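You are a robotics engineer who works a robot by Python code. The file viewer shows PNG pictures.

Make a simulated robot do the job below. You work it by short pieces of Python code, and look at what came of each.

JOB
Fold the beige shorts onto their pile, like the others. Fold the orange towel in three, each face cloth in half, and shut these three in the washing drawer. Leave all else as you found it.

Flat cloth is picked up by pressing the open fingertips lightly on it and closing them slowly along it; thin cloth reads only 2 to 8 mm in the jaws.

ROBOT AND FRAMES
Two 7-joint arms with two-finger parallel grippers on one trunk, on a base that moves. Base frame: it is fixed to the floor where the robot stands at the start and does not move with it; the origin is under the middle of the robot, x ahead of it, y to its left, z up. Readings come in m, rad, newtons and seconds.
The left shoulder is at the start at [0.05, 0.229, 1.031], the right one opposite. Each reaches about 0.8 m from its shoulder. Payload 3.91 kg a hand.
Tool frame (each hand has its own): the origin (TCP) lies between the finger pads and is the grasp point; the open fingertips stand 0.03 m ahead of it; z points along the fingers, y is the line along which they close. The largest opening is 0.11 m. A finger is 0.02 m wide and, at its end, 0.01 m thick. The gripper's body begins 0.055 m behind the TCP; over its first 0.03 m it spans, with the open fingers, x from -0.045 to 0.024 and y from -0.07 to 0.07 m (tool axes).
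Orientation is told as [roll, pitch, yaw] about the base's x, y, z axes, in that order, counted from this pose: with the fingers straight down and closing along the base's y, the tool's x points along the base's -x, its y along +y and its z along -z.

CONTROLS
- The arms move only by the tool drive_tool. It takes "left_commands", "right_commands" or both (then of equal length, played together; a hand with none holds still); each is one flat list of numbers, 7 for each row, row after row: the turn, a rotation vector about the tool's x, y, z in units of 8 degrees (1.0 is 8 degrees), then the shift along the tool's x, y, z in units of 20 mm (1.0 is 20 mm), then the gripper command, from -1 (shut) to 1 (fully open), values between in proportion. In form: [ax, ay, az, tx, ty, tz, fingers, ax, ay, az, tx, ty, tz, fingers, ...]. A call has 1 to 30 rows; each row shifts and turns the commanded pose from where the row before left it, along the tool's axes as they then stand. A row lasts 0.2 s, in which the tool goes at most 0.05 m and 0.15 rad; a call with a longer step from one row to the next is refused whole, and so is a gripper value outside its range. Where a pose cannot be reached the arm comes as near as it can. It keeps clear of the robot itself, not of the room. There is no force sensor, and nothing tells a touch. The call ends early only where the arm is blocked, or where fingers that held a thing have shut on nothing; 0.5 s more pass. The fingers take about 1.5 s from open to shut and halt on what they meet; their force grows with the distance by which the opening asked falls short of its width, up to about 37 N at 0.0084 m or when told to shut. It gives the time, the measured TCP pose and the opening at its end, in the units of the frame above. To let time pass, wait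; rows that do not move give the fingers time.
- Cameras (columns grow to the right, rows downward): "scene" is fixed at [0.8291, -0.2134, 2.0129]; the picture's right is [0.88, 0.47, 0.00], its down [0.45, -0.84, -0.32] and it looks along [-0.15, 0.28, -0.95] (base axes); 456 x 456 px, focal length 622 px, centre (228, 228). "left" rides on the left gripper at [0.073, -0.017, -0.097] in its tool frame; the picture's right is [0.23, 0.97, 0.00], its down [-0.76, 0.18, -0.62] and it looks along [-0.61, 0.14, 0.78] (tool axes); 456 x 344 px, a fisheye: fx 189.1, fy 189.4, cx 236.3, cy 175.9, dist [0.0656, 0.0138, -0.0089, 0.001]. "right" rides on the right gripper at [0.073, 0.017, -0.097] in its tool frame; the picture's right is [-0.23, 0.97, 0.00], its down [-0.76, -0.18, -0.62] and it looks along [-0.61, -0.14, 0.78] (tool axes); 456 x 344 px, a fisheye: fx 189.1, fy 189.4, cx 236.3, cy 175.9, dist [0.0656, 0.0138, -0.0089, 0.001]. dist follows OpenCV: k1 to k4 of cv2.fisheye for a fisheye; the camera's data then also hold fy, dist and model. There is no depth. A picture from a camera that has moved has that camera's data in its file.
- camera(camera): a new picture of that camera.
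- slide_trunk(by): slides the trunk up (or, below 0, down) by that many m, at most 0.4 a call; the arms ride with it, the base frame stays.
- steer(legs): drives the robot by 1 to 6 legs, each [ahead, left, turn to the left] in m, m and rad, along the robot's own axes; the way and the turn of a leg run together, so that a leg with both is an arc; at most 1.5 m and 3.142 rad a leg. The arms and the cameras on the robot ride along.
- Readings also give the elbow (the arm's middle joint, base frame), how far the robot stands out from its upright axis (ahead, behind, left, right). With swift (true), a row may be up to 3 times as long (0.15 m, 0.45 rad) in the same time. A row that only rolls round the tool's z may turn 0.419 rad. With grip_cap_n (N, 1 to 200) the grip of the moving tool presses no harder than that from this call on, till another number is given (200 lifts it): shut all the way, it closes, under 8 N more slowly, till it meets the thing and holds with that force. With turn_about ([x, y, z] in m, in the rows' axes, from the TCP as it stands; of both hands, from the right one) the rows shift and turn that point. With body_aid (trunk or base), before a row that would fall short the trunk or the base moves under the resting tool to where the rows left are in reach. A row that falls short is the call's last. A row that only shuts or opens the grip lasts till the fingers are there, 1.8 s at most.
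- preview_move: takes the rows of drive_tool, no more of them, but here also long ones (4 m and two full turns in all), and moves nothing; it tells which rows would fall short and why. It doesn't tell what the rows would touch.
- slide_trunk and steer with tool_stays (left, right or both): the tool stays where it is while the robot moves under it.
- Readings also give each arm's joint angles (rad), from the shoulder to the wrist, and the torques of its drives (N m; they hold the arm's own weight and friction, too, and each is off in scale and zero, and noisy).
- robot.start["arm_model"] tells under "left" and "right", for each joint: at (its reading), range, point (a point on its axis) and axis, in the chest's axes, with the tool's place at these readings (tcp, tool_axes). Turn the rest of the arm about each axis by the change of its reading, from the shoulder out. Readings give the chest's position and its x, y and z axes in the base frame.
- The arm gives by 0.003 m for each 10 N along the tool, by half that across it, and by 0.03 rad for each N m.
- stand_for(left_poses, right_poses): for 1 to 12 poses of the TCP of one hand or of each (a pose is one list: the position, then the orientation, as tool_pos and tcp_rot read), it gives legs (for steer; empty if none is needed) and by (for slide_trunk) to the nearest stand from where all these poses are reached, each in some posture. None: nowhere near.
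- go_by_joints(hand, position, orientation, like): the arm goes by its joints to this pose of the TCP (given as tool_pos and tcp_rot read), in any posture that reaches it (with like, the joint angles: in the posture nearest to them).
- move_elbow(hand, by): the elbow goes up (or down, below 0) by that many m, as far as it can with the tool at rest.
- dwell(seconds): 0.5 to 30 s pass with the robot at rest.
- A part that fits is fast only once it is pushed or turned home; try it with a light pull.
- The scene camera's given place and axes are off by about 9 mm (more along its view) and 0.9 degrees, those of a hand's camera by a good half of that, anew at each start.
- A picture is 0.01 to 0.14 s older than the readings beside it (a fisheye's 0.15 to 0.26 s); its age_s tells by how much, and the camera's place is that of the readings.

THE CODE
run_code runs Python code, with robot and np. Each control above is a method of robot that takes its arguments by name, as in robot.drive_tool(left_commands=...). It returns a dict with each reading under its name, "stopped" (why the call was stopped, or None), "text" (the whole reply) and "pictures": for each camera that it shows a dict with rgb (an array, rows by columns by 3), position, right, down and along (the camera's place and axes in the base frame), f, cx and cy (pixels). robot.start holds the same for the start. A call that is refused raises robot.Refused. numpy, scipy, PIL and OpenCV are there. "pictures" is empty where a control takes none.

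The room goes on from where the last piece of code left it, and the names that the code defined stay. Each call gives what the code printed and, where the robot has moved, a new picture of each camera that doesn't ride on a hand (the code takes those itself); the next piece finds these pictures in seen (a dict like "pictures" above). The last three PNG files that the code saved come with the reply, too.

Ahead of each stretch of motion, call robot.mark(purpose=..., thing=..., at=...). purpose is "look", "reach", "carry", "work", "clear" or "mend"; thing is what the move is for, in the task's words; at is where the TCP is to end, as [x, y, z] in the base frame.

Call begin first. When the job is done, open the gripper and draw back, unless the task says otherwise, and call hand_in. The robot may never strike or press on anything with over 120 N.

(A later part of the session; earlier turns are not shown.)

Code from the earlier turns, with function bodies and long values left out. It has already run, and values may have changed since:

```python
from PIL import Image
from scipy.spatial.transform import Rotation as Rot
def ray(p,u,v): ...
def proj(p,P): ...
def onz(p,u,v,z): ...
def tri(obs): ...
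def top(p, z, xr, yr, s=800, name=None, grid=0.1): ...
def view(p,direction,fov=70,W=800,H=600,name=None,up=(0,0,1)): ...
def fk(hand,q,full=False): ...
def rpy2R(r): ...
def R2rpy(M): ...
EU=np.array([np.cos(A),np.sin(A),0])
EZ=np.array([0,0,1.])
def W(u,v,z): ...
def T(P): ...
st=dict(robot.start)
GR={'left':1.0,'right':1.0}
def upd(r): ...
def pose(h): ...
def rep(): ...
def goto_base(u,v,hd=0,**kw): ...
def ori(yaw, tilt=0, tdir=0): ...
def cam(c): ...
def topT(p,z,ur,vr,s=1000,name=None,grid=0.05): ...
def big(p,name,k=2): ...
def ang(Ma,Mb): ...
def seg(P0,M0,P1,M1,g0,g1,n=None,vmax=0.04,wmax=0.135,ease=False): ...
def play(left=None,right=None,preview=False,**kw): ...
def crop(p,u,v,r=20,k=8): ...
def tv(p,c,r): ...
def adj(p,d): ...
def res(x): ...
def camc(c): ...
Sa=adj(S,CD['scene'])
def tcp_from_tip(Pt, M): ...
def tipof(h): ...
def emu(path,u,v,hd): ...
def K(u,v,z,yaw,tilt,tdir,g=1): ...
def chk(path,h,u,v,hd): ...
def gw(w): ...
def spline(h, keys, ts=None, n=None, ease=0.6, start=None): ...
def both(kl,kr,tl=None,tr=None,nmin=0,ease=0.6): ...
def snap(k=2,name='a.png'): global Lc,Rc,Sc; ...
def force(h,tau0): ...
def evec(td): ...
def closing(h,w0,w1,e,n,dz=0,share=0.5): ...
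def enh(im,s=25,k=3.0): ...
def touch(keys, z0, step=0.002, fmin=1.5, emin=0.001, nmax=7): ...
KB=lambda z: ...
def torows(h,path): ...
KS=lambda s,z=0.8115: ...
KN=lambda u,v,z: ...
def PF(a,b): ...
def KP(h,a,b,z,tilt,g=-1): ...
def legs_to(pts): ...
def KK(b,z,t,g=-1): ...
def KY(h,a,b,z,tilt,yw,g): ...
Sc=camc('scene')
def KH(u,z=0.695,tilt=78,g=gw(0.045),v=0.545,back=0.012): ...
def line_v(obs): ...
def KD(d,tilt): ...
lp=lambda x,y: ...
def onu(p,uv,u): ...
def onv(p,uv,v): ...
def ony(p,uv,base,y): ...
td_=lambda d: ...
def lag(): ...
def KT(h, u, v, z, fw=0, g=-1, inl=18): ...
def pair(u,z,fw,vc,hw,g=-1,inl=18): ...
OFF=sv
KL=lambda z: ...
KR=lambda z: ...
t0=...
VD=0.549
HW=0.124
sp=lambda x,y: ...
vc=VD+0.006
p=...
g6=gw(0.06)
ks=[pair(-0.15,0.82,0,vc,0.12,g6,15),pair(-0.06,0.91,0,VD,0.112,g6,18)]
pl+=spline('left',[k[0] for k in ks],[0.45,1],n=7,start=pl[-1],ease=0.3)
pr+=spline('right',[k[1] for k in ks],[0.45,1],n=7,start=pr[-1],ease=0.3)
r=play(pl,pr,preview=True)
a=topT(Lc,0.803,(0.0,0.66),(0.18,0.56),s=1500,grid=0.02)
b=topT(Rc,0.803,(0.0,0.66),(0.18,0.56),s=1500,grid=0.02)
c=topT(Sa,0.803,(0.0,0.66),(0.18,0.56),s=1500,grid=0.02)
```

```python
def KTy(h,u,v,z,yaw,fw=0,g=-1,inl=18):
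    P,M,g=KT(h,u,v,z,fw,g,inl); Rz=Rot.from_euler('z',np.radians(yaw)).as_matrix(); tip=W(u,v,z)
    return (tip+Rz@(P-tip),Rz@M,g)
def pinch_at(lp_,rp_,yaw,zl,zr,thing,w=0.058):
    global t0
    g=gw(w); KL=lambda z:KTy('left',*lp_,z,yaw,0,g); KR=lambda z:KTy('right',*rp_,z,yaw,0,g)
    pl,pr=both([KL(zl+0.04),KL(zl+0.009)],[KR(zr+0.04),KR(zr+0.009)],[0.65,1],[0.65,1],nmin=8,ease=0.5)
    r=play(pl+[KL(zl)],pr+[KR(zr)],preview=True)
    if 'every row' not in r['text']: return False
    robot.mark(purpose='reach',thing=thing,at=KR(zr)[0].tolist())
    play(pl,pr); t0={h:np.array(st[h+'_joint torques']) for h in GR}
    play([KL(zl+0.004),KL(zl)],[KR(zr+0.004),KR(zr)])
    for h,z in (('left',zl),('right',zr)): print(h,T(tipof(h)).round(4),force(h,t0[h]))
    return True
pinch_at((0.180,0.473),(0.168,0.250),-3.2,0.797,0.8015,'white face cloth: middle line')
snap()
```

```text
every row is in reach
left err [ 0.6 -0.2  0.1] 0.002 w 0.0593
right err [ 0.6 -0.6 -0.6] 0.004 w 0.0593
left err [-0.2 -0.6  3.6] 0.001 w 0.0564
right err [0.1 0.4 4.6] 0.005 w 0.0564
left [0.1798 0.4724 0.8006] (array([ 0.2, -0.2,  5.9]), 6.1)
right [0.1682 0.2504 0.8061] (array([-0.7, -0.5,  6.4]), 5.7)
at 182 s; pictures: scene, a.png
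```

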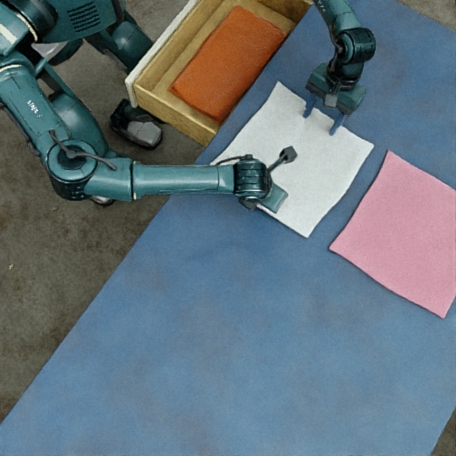

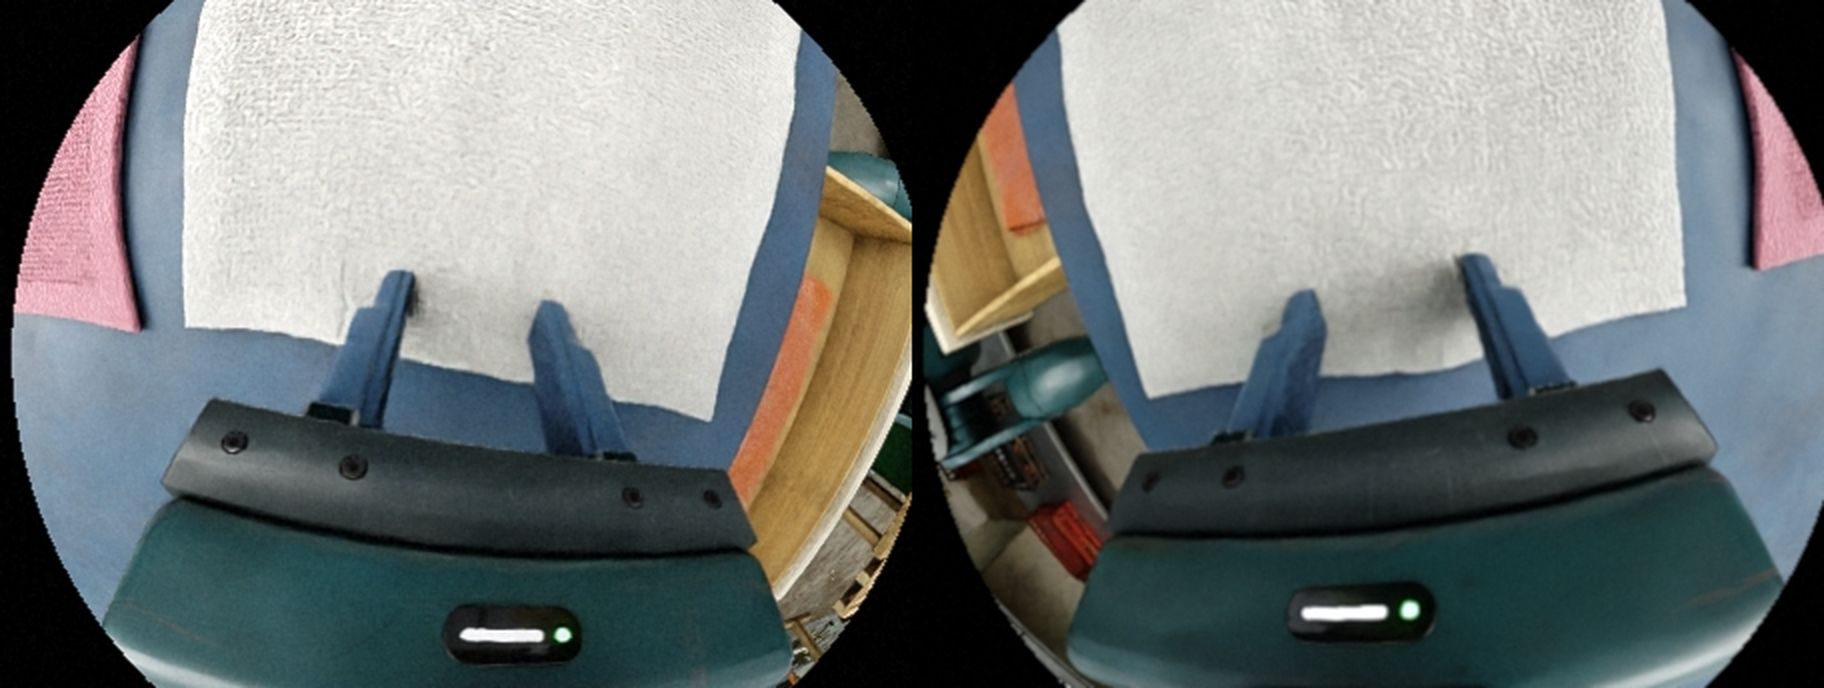

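```python
def close_lift(thing,vc,hw,u0,w=0.057):
    robot.mark(purpose='work',thing=thing+': pinch the middle line',at=pose('right')[0].tolist())
    pl=closing('left',w,0.0,EU,11,share=0); pr=closing('right',w,0.0,EU,11,share=0)
    play(pl+[pl[-1]],pr+[pr[-1]]); snap(name='b.png')
    if min(st['left_grip_width'],st['right_grip_width'])<0.0015: return False
    OFF['left']=np.array([0,0,-0.0036]); OFF['right']=np.array([0,0,-0.0044])
    Pl,Ml=pose('left'); Pr,Mr=pose('right'); k=pair(0.10,0.955,0,vc,hw)
    up=0.075*EZ-0.008*EU
    pl,pr=both([(Pl+up,Ml,-1),k[0]],[(Pr+up,Mr,-1),k[1]],[0.45,1],[0.45,1],nmin=11,ease=0.7)
    robot.mark(purpose='carry',thing=thing,at=pr[-1][0].tolist())
    play(pl,pr); OFF['left']=np.zeros(3); OFF['right']=np.zeros(3); return True
HW=0.112
ok=close_lift('white face cloth',0.3615,HW,0.174)
if ok and min(st['left_grip_width'],st['right_grip_width'])>0.0015:
    robot.mark(purpose='carry',thing='white face cloth to the washing drawer',at=W(-0.07,0.445,0.985).tolist())
    goto_base(-0.595,0.56,0)
rep(); snap(); Image.fromarray(Sc['rgb'][0:160,110:380]).resize((1350,800),Image.LANCZOS).save('c.png')
```

```text
left err [-0.3 -0.1  0.1] 0.006 w 0.0074
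right err [-0.5  0.5  0.5] 0.008 w 0.008
left err [-0.7  0.1  0.2] 0.006 w 0.0072
right err [-0.5  0.5 -0.4] 0.005 w 0.0076
t 197.1 base [-0.0575, 0.6138, -0.095] T [-0.599  0.561] chest [-0.058, 0.6121, 1.0321]
left T [-0.0746  0.6647  0.9832] z [-0.03 -0.3  -0.95] x [-0.09 -0.95  0.31] w 0.0072 q [ 1.71  0.54 -1.36  1.38 -1.31  1.63 -0.67] tau [13.26, 0.03, 6.37, -1.32, -0.18, 0.2, -0.08]
right T [-0.0752  0.4379  0.9865] z [ 0.03  0.31 -0.95] x [0.09 0.95 0.31] w 0.0076 q [ 1.92  0.57 -1.68  1.38 -1.09  1.48 -0.75] tau [14.64, -0.28, 4.87, -2.52, -0.21, 0.2, -0.17]
at 198 s; pictures: scene, b.png, a.png, c.png
```

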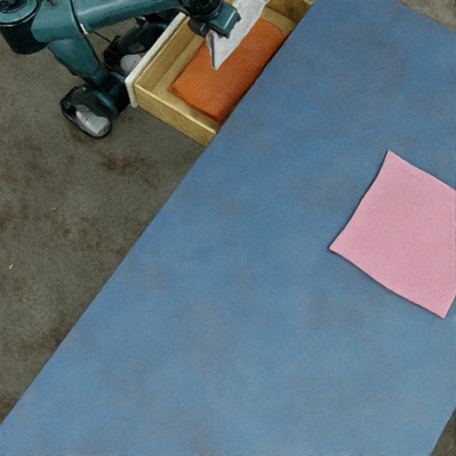

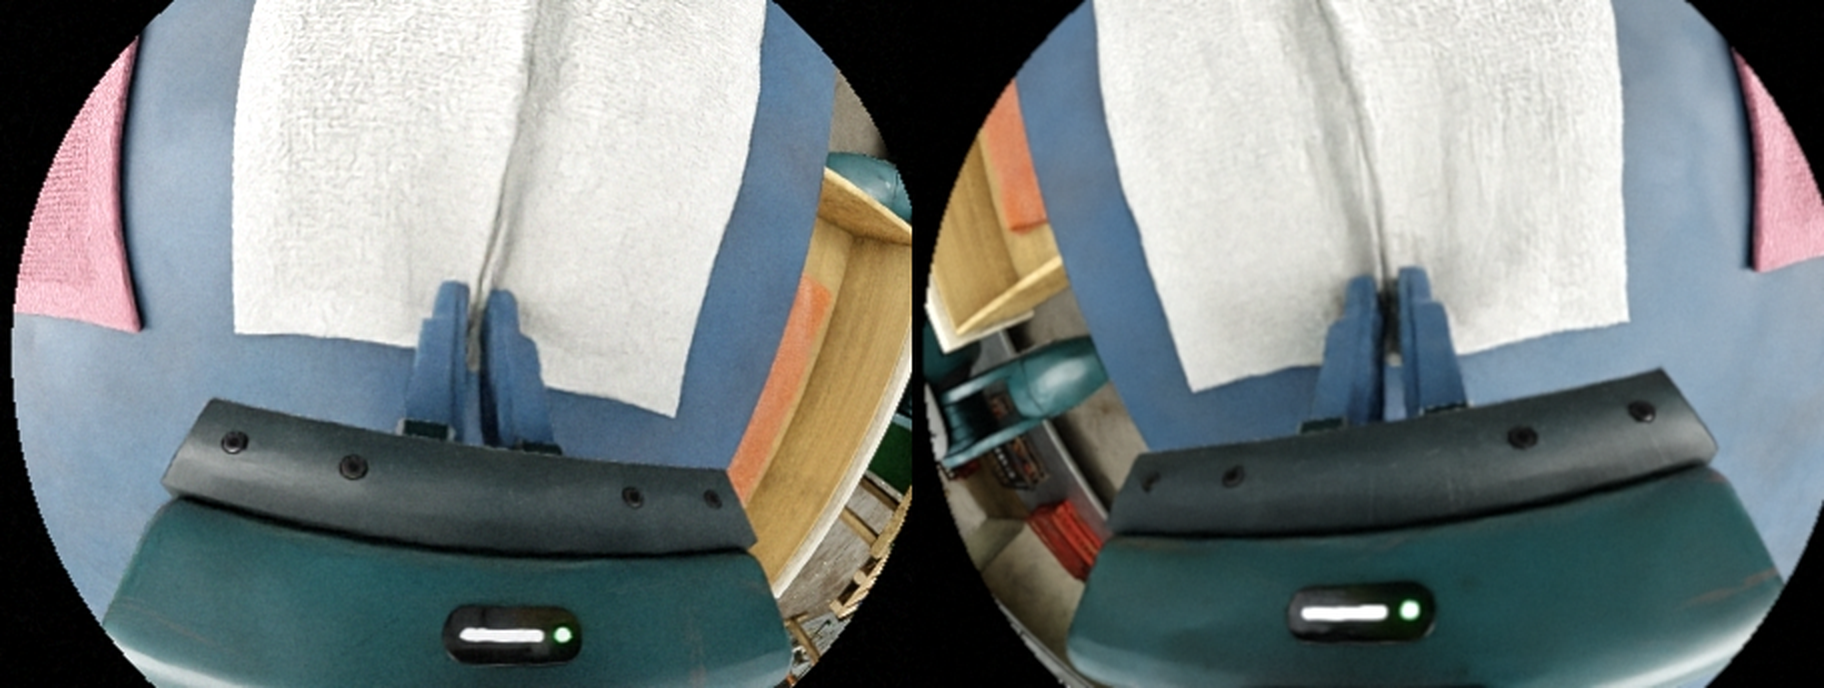

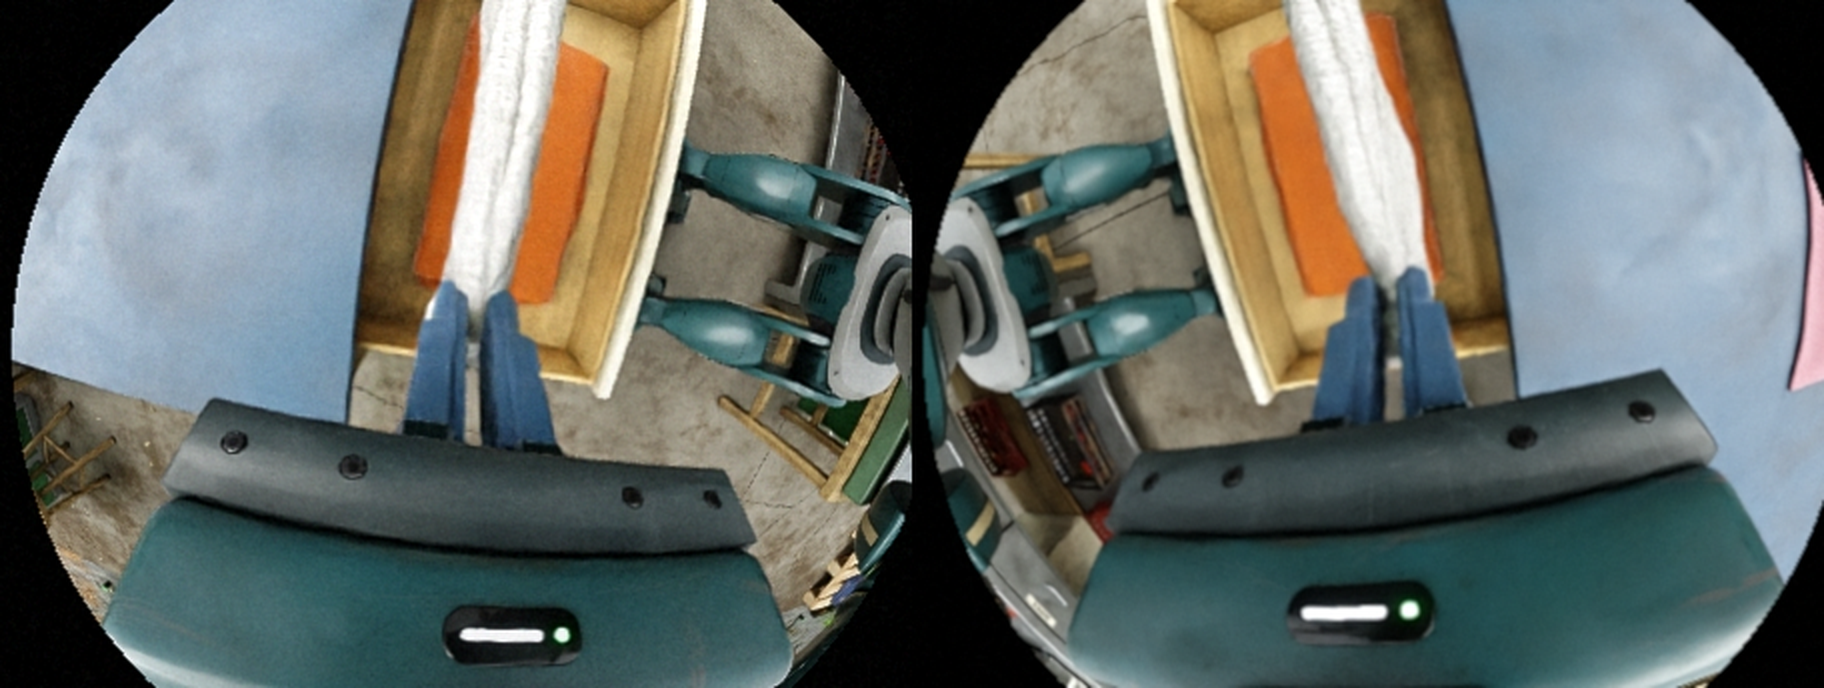

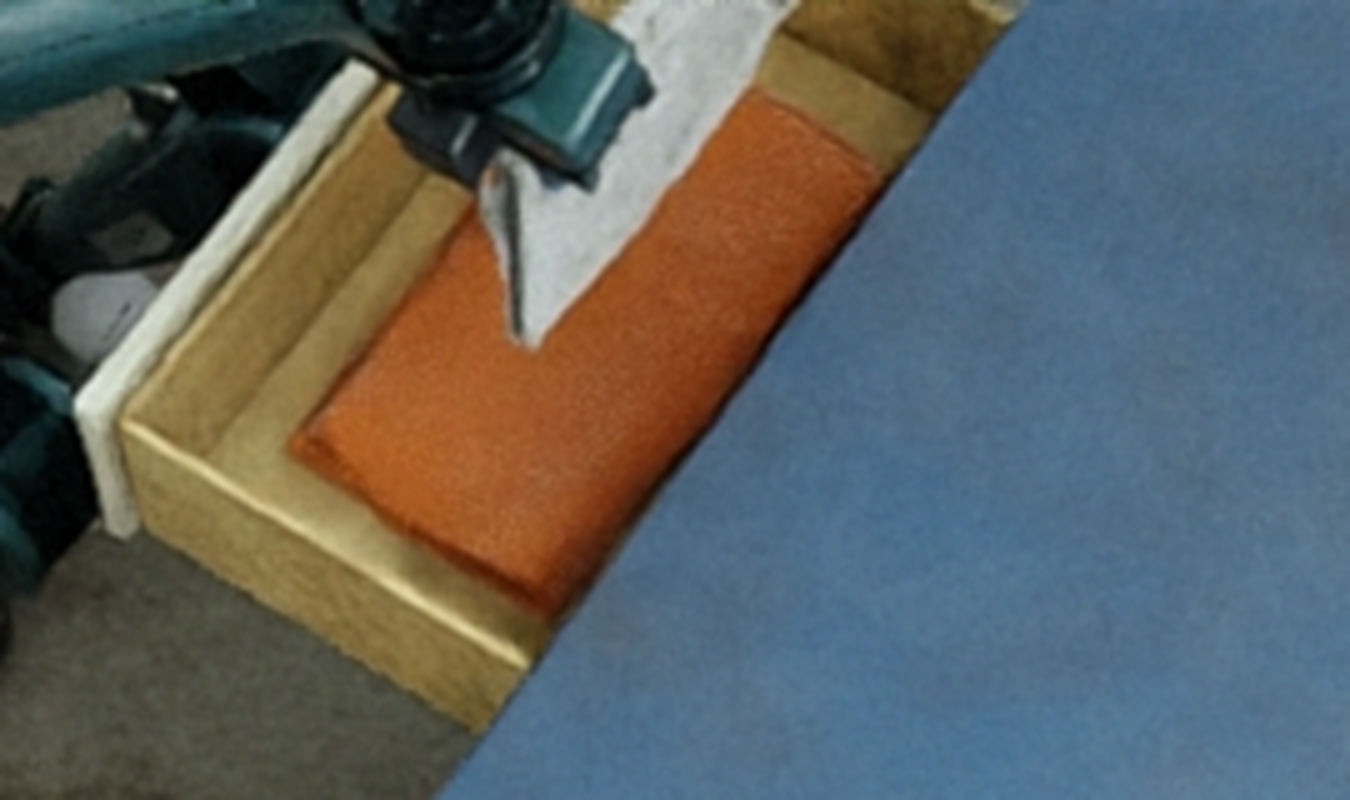

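```python
def lay(thing,ztop,vc,hw,ue=-0.045,L=0.104):
    ks=[pair(ue+0.006,ztop+L+0.04,3,vc,hw),pair(ue+0.002,ztop+L+0.003,5,vc,hw),pair(ue-0.05,ztop+L-0.042,8,vc,hw),pair(ue-0.108,ztop+0.02,10,vc,hw,inl=16)]
    pl,pr=both([k[0] for k in ks],[k[1] for k in ks],[0.33,0.48,0.74,1],[0.33,0.48,0.74,1],nmin=19,ease=0.4)
    r=play(pl,pr,preview=True)
    if 'every row' in r['text']:
        robot.mark(purpose='carry',thing=thing+': lay it folded in the drawer',at=pr[-1][0].tolist())
        play(pl,pr)
def look_drawer(z):
    rep(); snap()
    Image.fromarray(Sc['rgb'][0:160,110:380]).resize((1350,800),Image.LANCZOS).save('b.png')
    a=topT(Lc,z,(-0.3,0.05),(0.3,0.8),s=1500,grid=0.02); b=topT(Rc,z,(-0.3,0.05),(0.3,0.8),s=1500,grid=0.02)
    Image.fromarray(np.hstack([a,b])).save('c.png')
vc=0.557
lay('white face cloth',0.684,vc,HW); look_drawer(0.688)
```

```text
every row is in reach
left err [-0.3 -0.2 -0.2] 0.009 w 0.0072
right err [0.1 1.2 0.1] 0.003 w 0.0074
t 202.5 base [-0.0577, 0.6141, -0.095] T [-0.599  0.561] chest [-0.0582, 0.6128, 1.031]
left T [-0.1587  0.6694  0.7324] z [ 0.14 -0.3  -0.95] x [-0.14 -0.95  0.28] w 0.0072 q [ 1.29  0.77 -1.62  1.92 -1.9   1.09 -0.4 ] tau [10.33, 0.68, 6.52, 0.79, -0.11, -0.16, -0.15]
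right T [-0.1584  0.4456  0.7357] z [ 0.19  0.26 -0.95] x [0.04 0.96 0.27] w 0.0074 q [ 1.59  0.72 -1.98  1.92 -1.77  0.88 -0.34] tau [13.27, 0.68, 4.83, -0.29, -0.14, 0.02, -0.14]
at 203 s; pictures: scene, a.png, b.png, c.png
```

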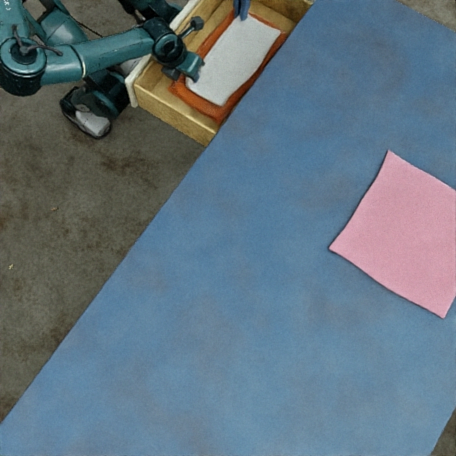

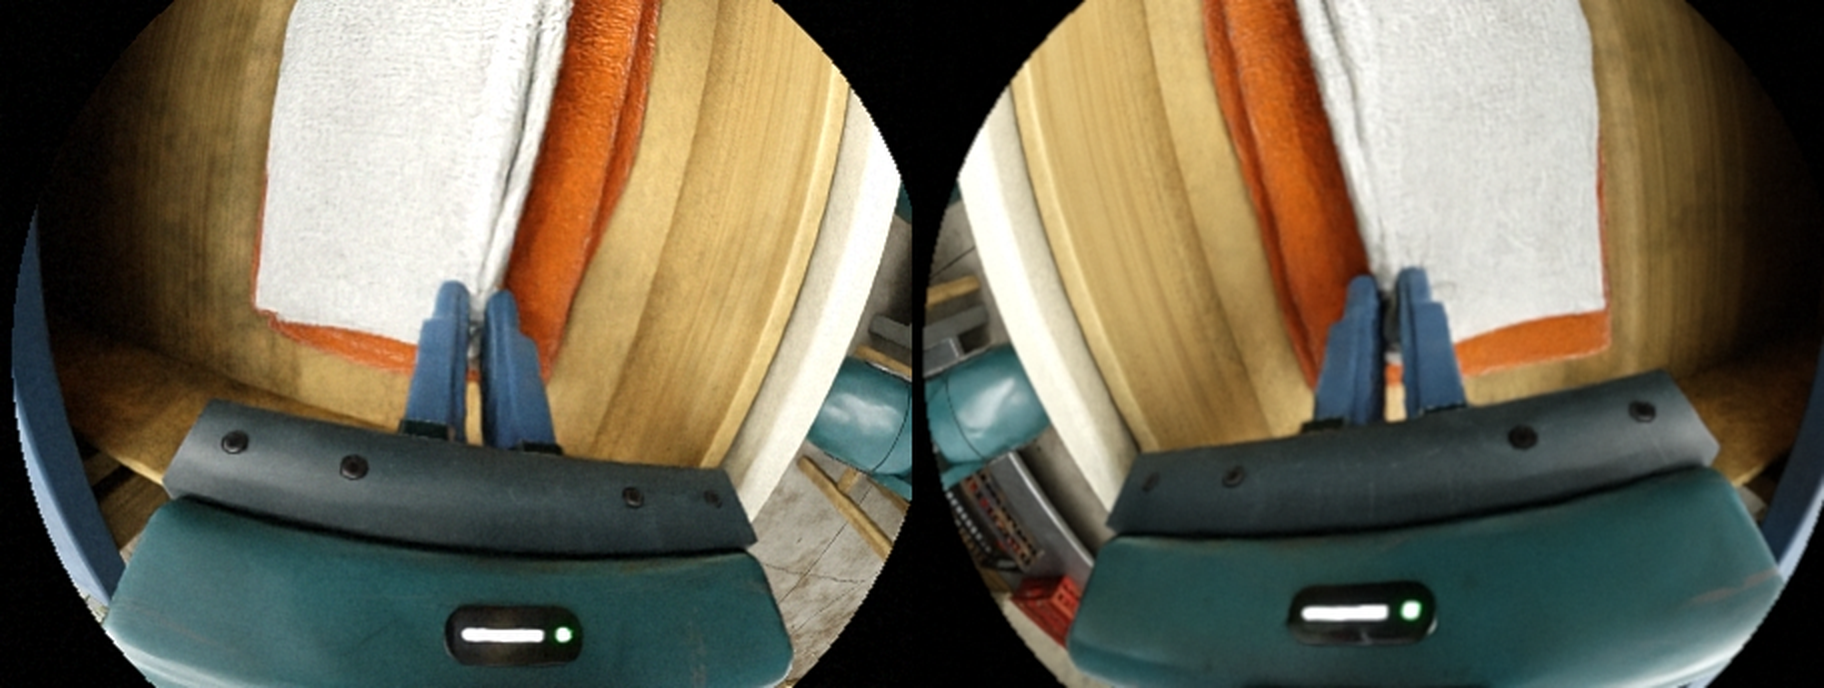

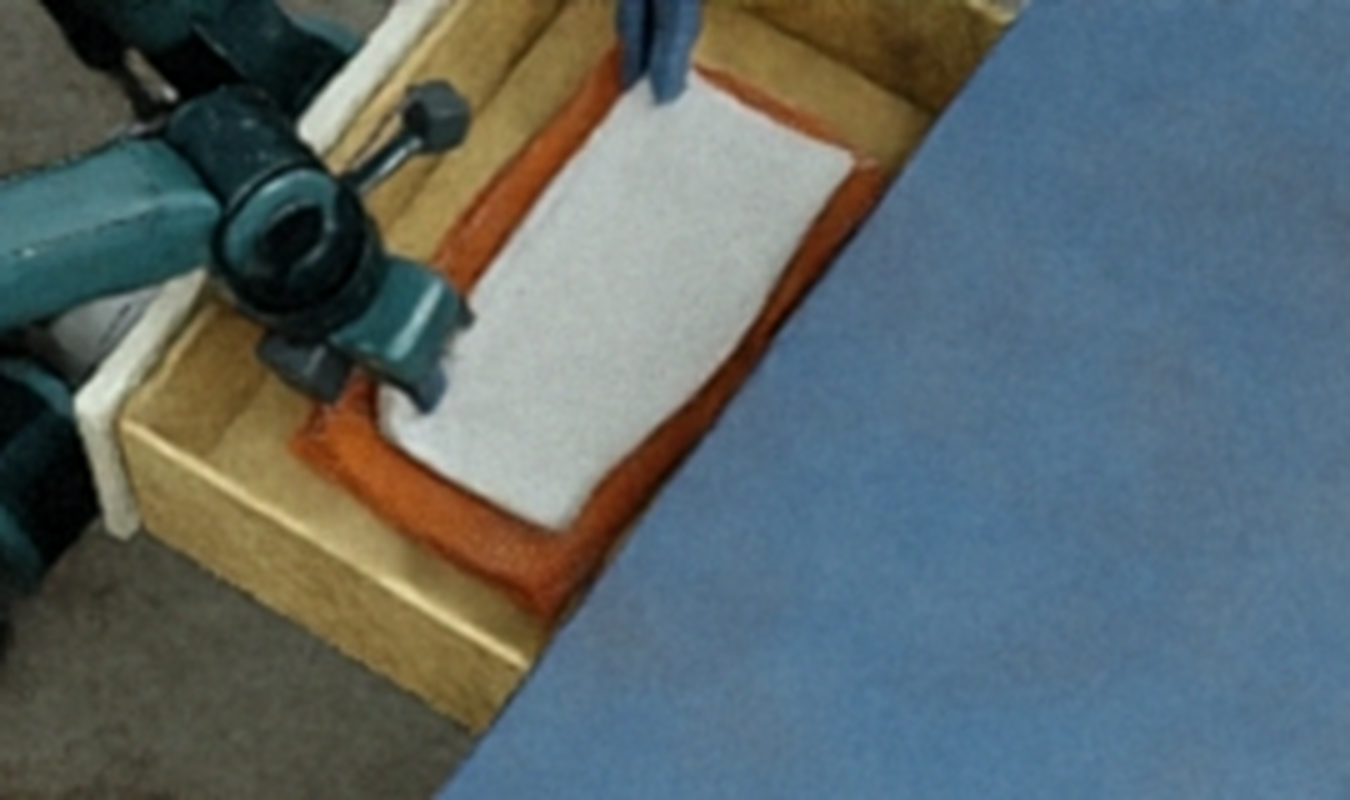

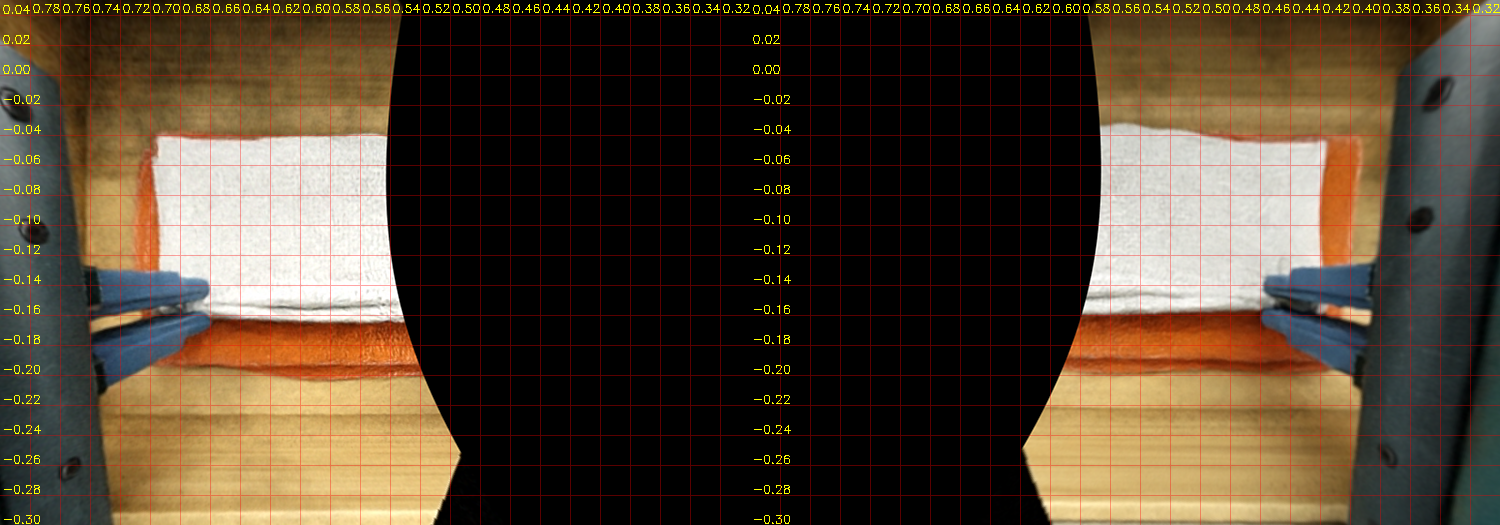

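```python
def release(thing,u,z,vc,hw,fw=10,gend=None):
    p=[pair(u-0.005,z+0.001,fw-3,vc,hw,-1,16),pair(u-0.005,z+0.002,fw-3,vc,hw,gw(0.015),16),pair(u-0.006,z+0.004,fw-3,vc,hw,gw(0.027),16),pair(u-0.009,z+0.009,fw-3,vc,hw,gw(0.037),16),pair(u-0.015,z+0.017,fw-3,vc,hw,gw(0.045),16),pair(u-0.02,z+0.035,fw-3,vc,hw,gw(0.05),16),pair(u-0.012,z+0.072,fw-3,vc,hw,gw(0.057),17),pair(u+0.01,z+0.108,fw-1,vc,hw,gw(0.057),18),pair(u+0.03,z+0.135,fw,vc,hw,gw(0.057),18)]
    robot.mark(purpose='clear',thing=thing,at=p[-1][1][0].tolist())
    play([k[0] for k in p],[k[1] for k in p])
release('white face cloth',-0.153,0.704,vc,HW); look_drawer(0.69)
```

```text
left err [-0.2 -0.4 -0.7] 0.01 w 0.0568
right err [-1.  -0.3 -0.5] 0.007 w 0.0566
t 205.4 base [-0.0577, 0.6141, -0.095] T [-0.599  0.561] chest [-0.0584, 0.6127, 1.0294]
left T [-0.1285  0.6702  0.8668] z [ 0.14 -0.32 -0.94] x [-0.14 -0.94  0.3 ] w 0.0568 q [ 1.51  0.76 -1.44  1.88 -1.61  1.31 -0.48] tau [10.57, -0.23, 6.98, -0.37, -0.09, -0.51, -0.12]
right T [-0.1293  0.443   0.87  ] z [ 0.19  0.29 -0.94] x [0.03 0.95 0.3 ] w 0.0566 q [ 1.81  0.76 -1.81  1.87 -1.43  1.1  -0.52] tau [12.69, -1.2, 5.43, -1.06, -0.11, -0.49, -0.09]
at 205 s; pictures: scene, a.png, b.png, c.png
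```

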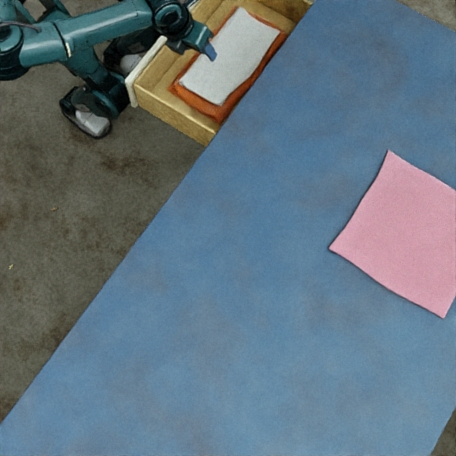

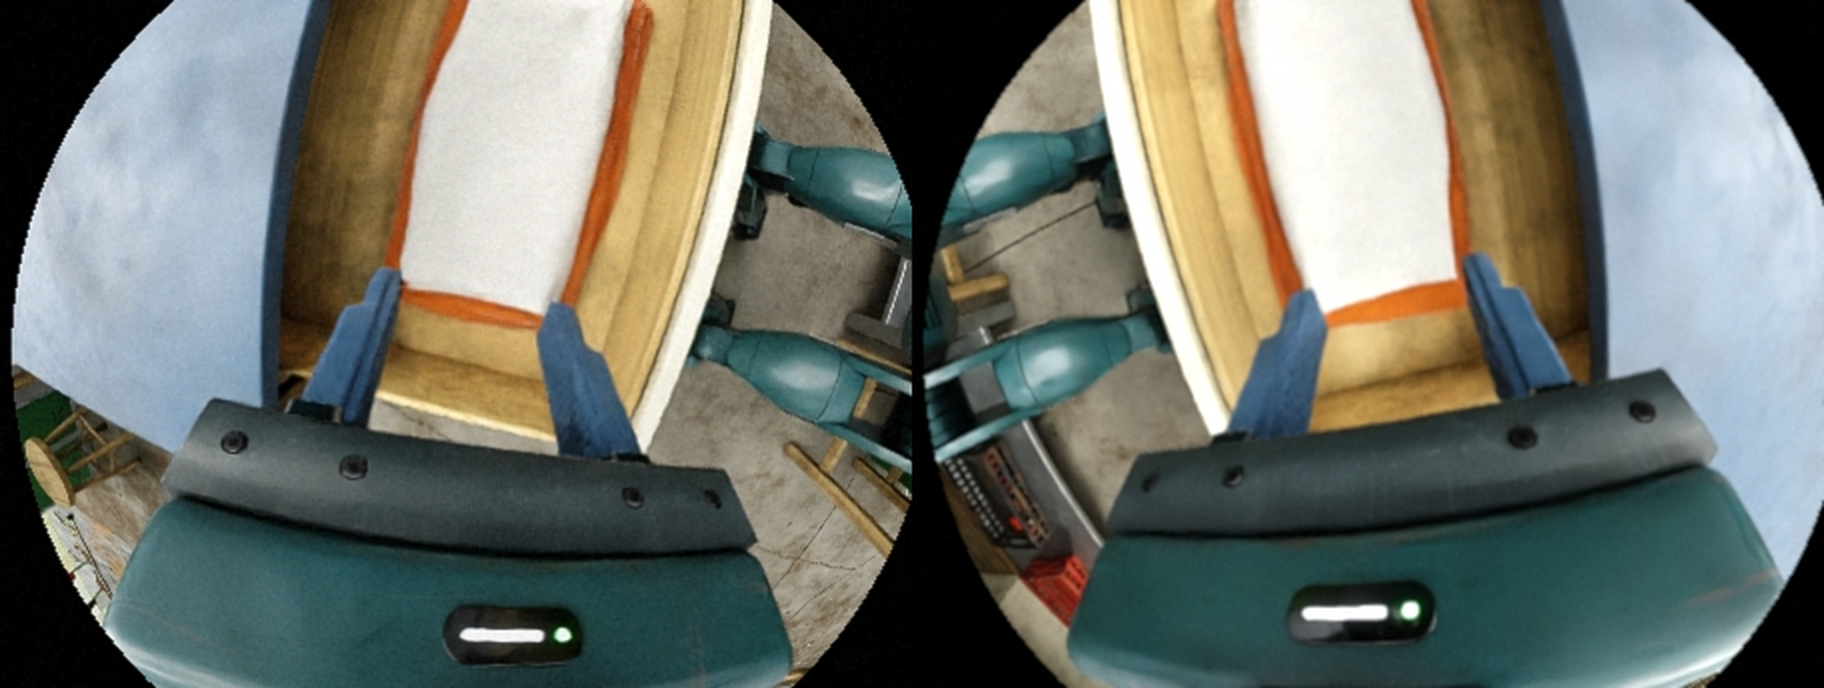

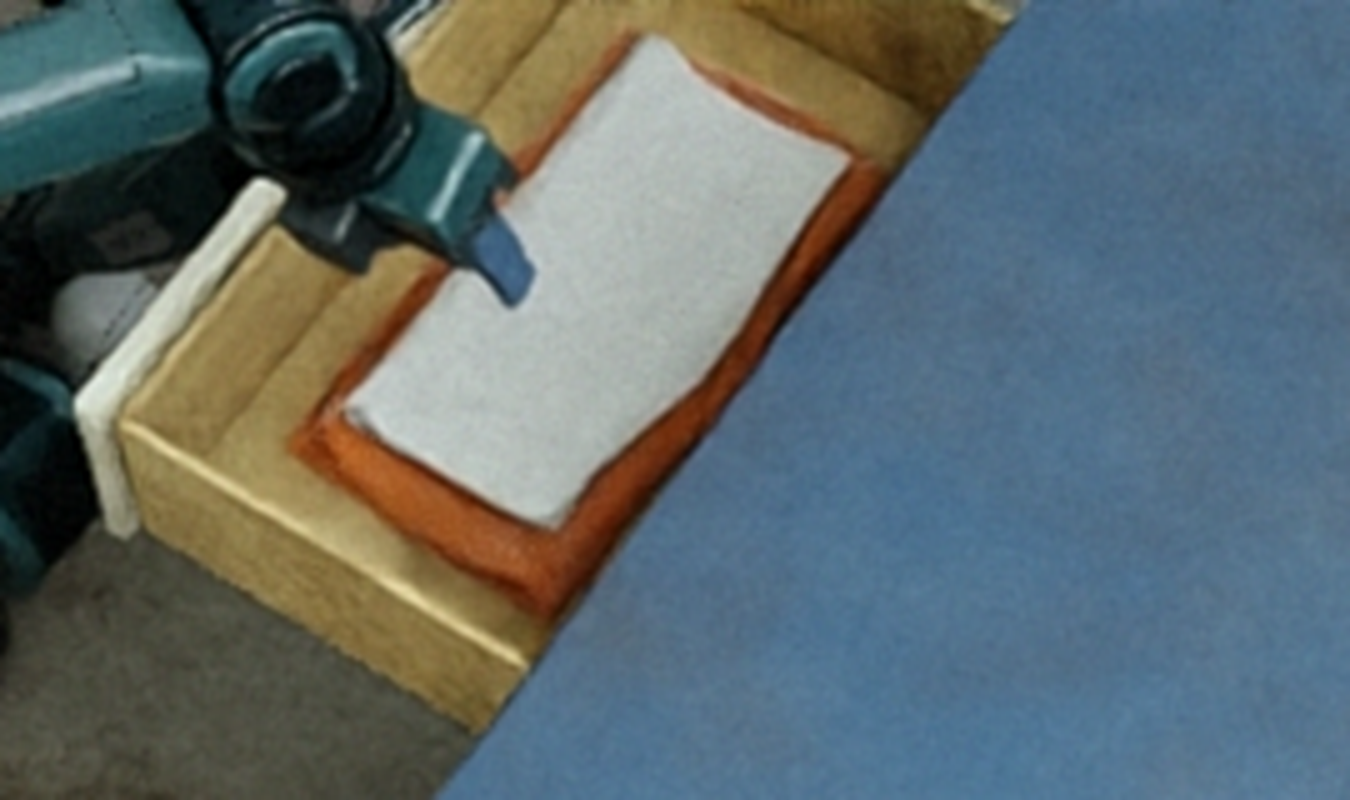

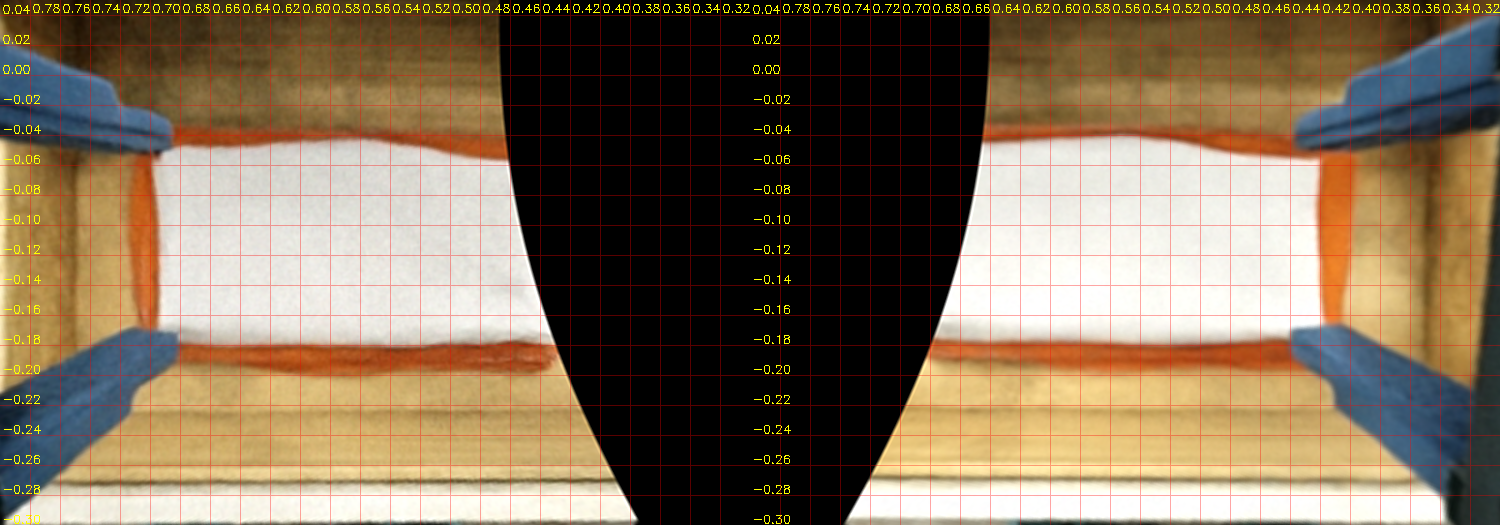

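```python
g57=gw(0.057)
SL=lambda u,z,t=50:K(u,0.455,z,166,t,-14,g57); SR=lambda u,z,t=50:K(u+0.003,0.274,z,-166,t,14,g57)
robot.mark(purpose='reach',thing='pink face cloth',at=SR(0.367,0.81)[0].tolist())
goto_base(-0.417,0.365,0); rep()
kl=[K(0.19,0.47,0.875,128,32,-45,g57),SL(0.352,0.845),SL(0.367,0.811)]; kr=[K(0.19,0.26,0.875,-128,32,45,g57),SR(0.352,0.848),SR(0.367,0.815)]
pl,pr=both(kl,kr,[0.42,0.85,1],[0.42,0.85,1],ease=0.4); print(len(pl))
r=play(pl+[SL(0.367,0.797),SL(0.2,0.797),SL(0.07,0.797)],pr+[SR(0.367,0.80),SR(0.2,0.80),SR(0.07,0.80)],preview=True)
if 'every row' in r['text']:
    play(pl,pr); rep(); snap()
```

```text
t 207.8 base [0.1054, 0.399, -0.084] T [-0.417  0.362] chest [0.1038, 0.3991, 1.0295]
left T [0.0513 0.477  0.8673] z [ 0.15 -0.31 -0.94] x [-0.13 -0.95  0.3 ] w 0.0568 q [ 1.51  0.76 -1.44  1.88 -1.61  1.31 -0.47] tau [10.65, -0.21, 7.1, 0.13, -0.11, -0.52, -0.09]
right T [0.053  0.2498 0.8695] z [ 0.19  0.29 -0.94] x [0.02 0.95 0.3 ] w 0.0566 q [ 1.81  0.76 -1.81  1.87 -1.43  1.09 -0.52] tau [13.04, -1.42, 5.03, -1.0, -0.2, -0.31, -0.06]
14
every row is in reach
left err [-0.   0.4  0.1] 0.003 w 0.0568
right err [-0.1  0.9  1.4] 0.006 w 0.0566
t 211.9 base [0.1056, 0.3987, -0.084] T [-0.416  0.362] chest [0.1042, 0.3987, 1.0292]
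left T [0.3496 0.4597 0.8365] z [ 0.72 -0.25 -0.64] x [ 0.61 -0.21  0.77] w 0.0568 q [ 1.4   0.16 -1.41  0.67 -2.09  0.68  0.41] tau [16.56, -0.82, 4.51, 1.44, -0.24, -0.75, -0.09]
right T [0.3525 0.2705 0.8418] z [ 0.75  0.12 -0.65] x [0.64 0.1  0.76] w 0.0566 q [ 1.54  0.14 -1.83  0.65 -1.74  0.56  0.47] tau [18.72, 0.04, 2.87, -1.27, -0.27, -0.73, -0.11]
at 212 s; pictures: scene, a.png
```

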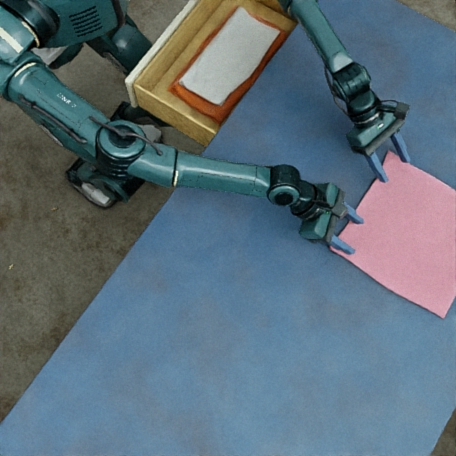

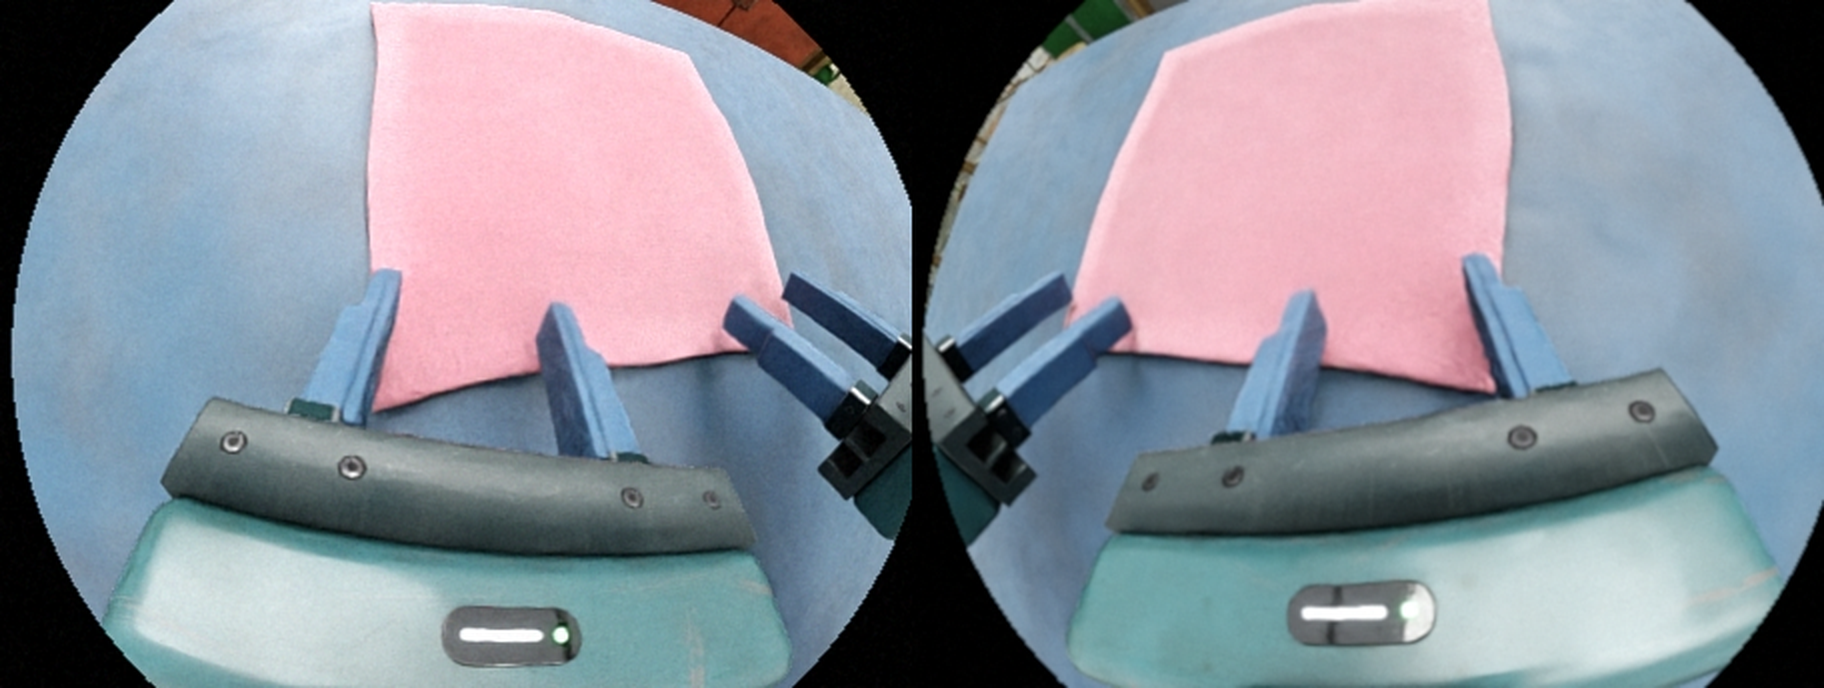

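```python
t0={h:np.array(st[h+'_joint torques']) for h in GR}
zl,zr=0.7985,0.803
SL=lambda u,z,t=50:K(u,0.452,z,166,t,-14,g57); SR=lambda u,z,t=50:K(u+0.003,0.278,z,-166,t,14,g57)
play([SL(0.367,0.804),SL(0.367,zl)],[SR(0.367,0.808),SR(0.367,zr)])
e={}
for h,z in (('left',zl),('right',zr)): e[h]=tipof(h)[2]-z; print(h,T(tipof(h)).round(4),force(h,t0[h]))
if min(e.values())>0.002 and max(e.values())<0.007:
    for h in GR: OFF[h]=np.array([0,0,-e[h]])
    zl+=e['left']-0.0035; zr+=e['right']-0.0035
    s=np.arange(1,17)/16; s=0.3*s+0.7*(3*s**2-2*s**3)
    robot.mark(purpose='work',thing='pink face cloth: slide it within reach',at=SR(0.075,zr)[0].tolist())
    play([SL(0.367-0.292*x,zl) for x in s],[SR(0.367-0.292*x,zr) for x in s])
    for h,z in (('left',zl),('right',zr)): OFF[h]=np.array([0,0,z-tipof(h)[2]]); print(h,T(tipof(h)).round(4))
snap()
a=topT(Lc,0.803,(0.0,0.4),(0.18,0.56),s=1500,grid=0.02); b=topT(Rc,0.803,(0.0,0.4),(0.18,0.56),s=1500,grid=0.02); c=topT(Sc,0.803,(0.0,0.4),(0.18,0.56),s=1500,grid=0.02)
Image.fromarray(np.hstack([a,b,c])).save('b.png')
```

```text
left err [-0.6 -0.5  4.1] 0.008 w 0.0568
right err [-0.2 -1.3  3.8] 0.012 w 0.0566
left [0.3666 0.4515 0.8027] (array([-1.4,  1.1,  5.9]), 4.8)
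right [0.3701 0.2767 0.807 ] (array([-4.6, -1.2,  6.6]), 3.9)
left err [ 0.4 -0.8  3.8] 0.012 w 0.0568
right err [0.8 0.5 4.1] 0.002 w 0.0566
left [0.0753 0.4513 0.8028]
right [0.0788 0.2787 0.8076]
at 216 s; pictures: scene, a.png, b.png
```

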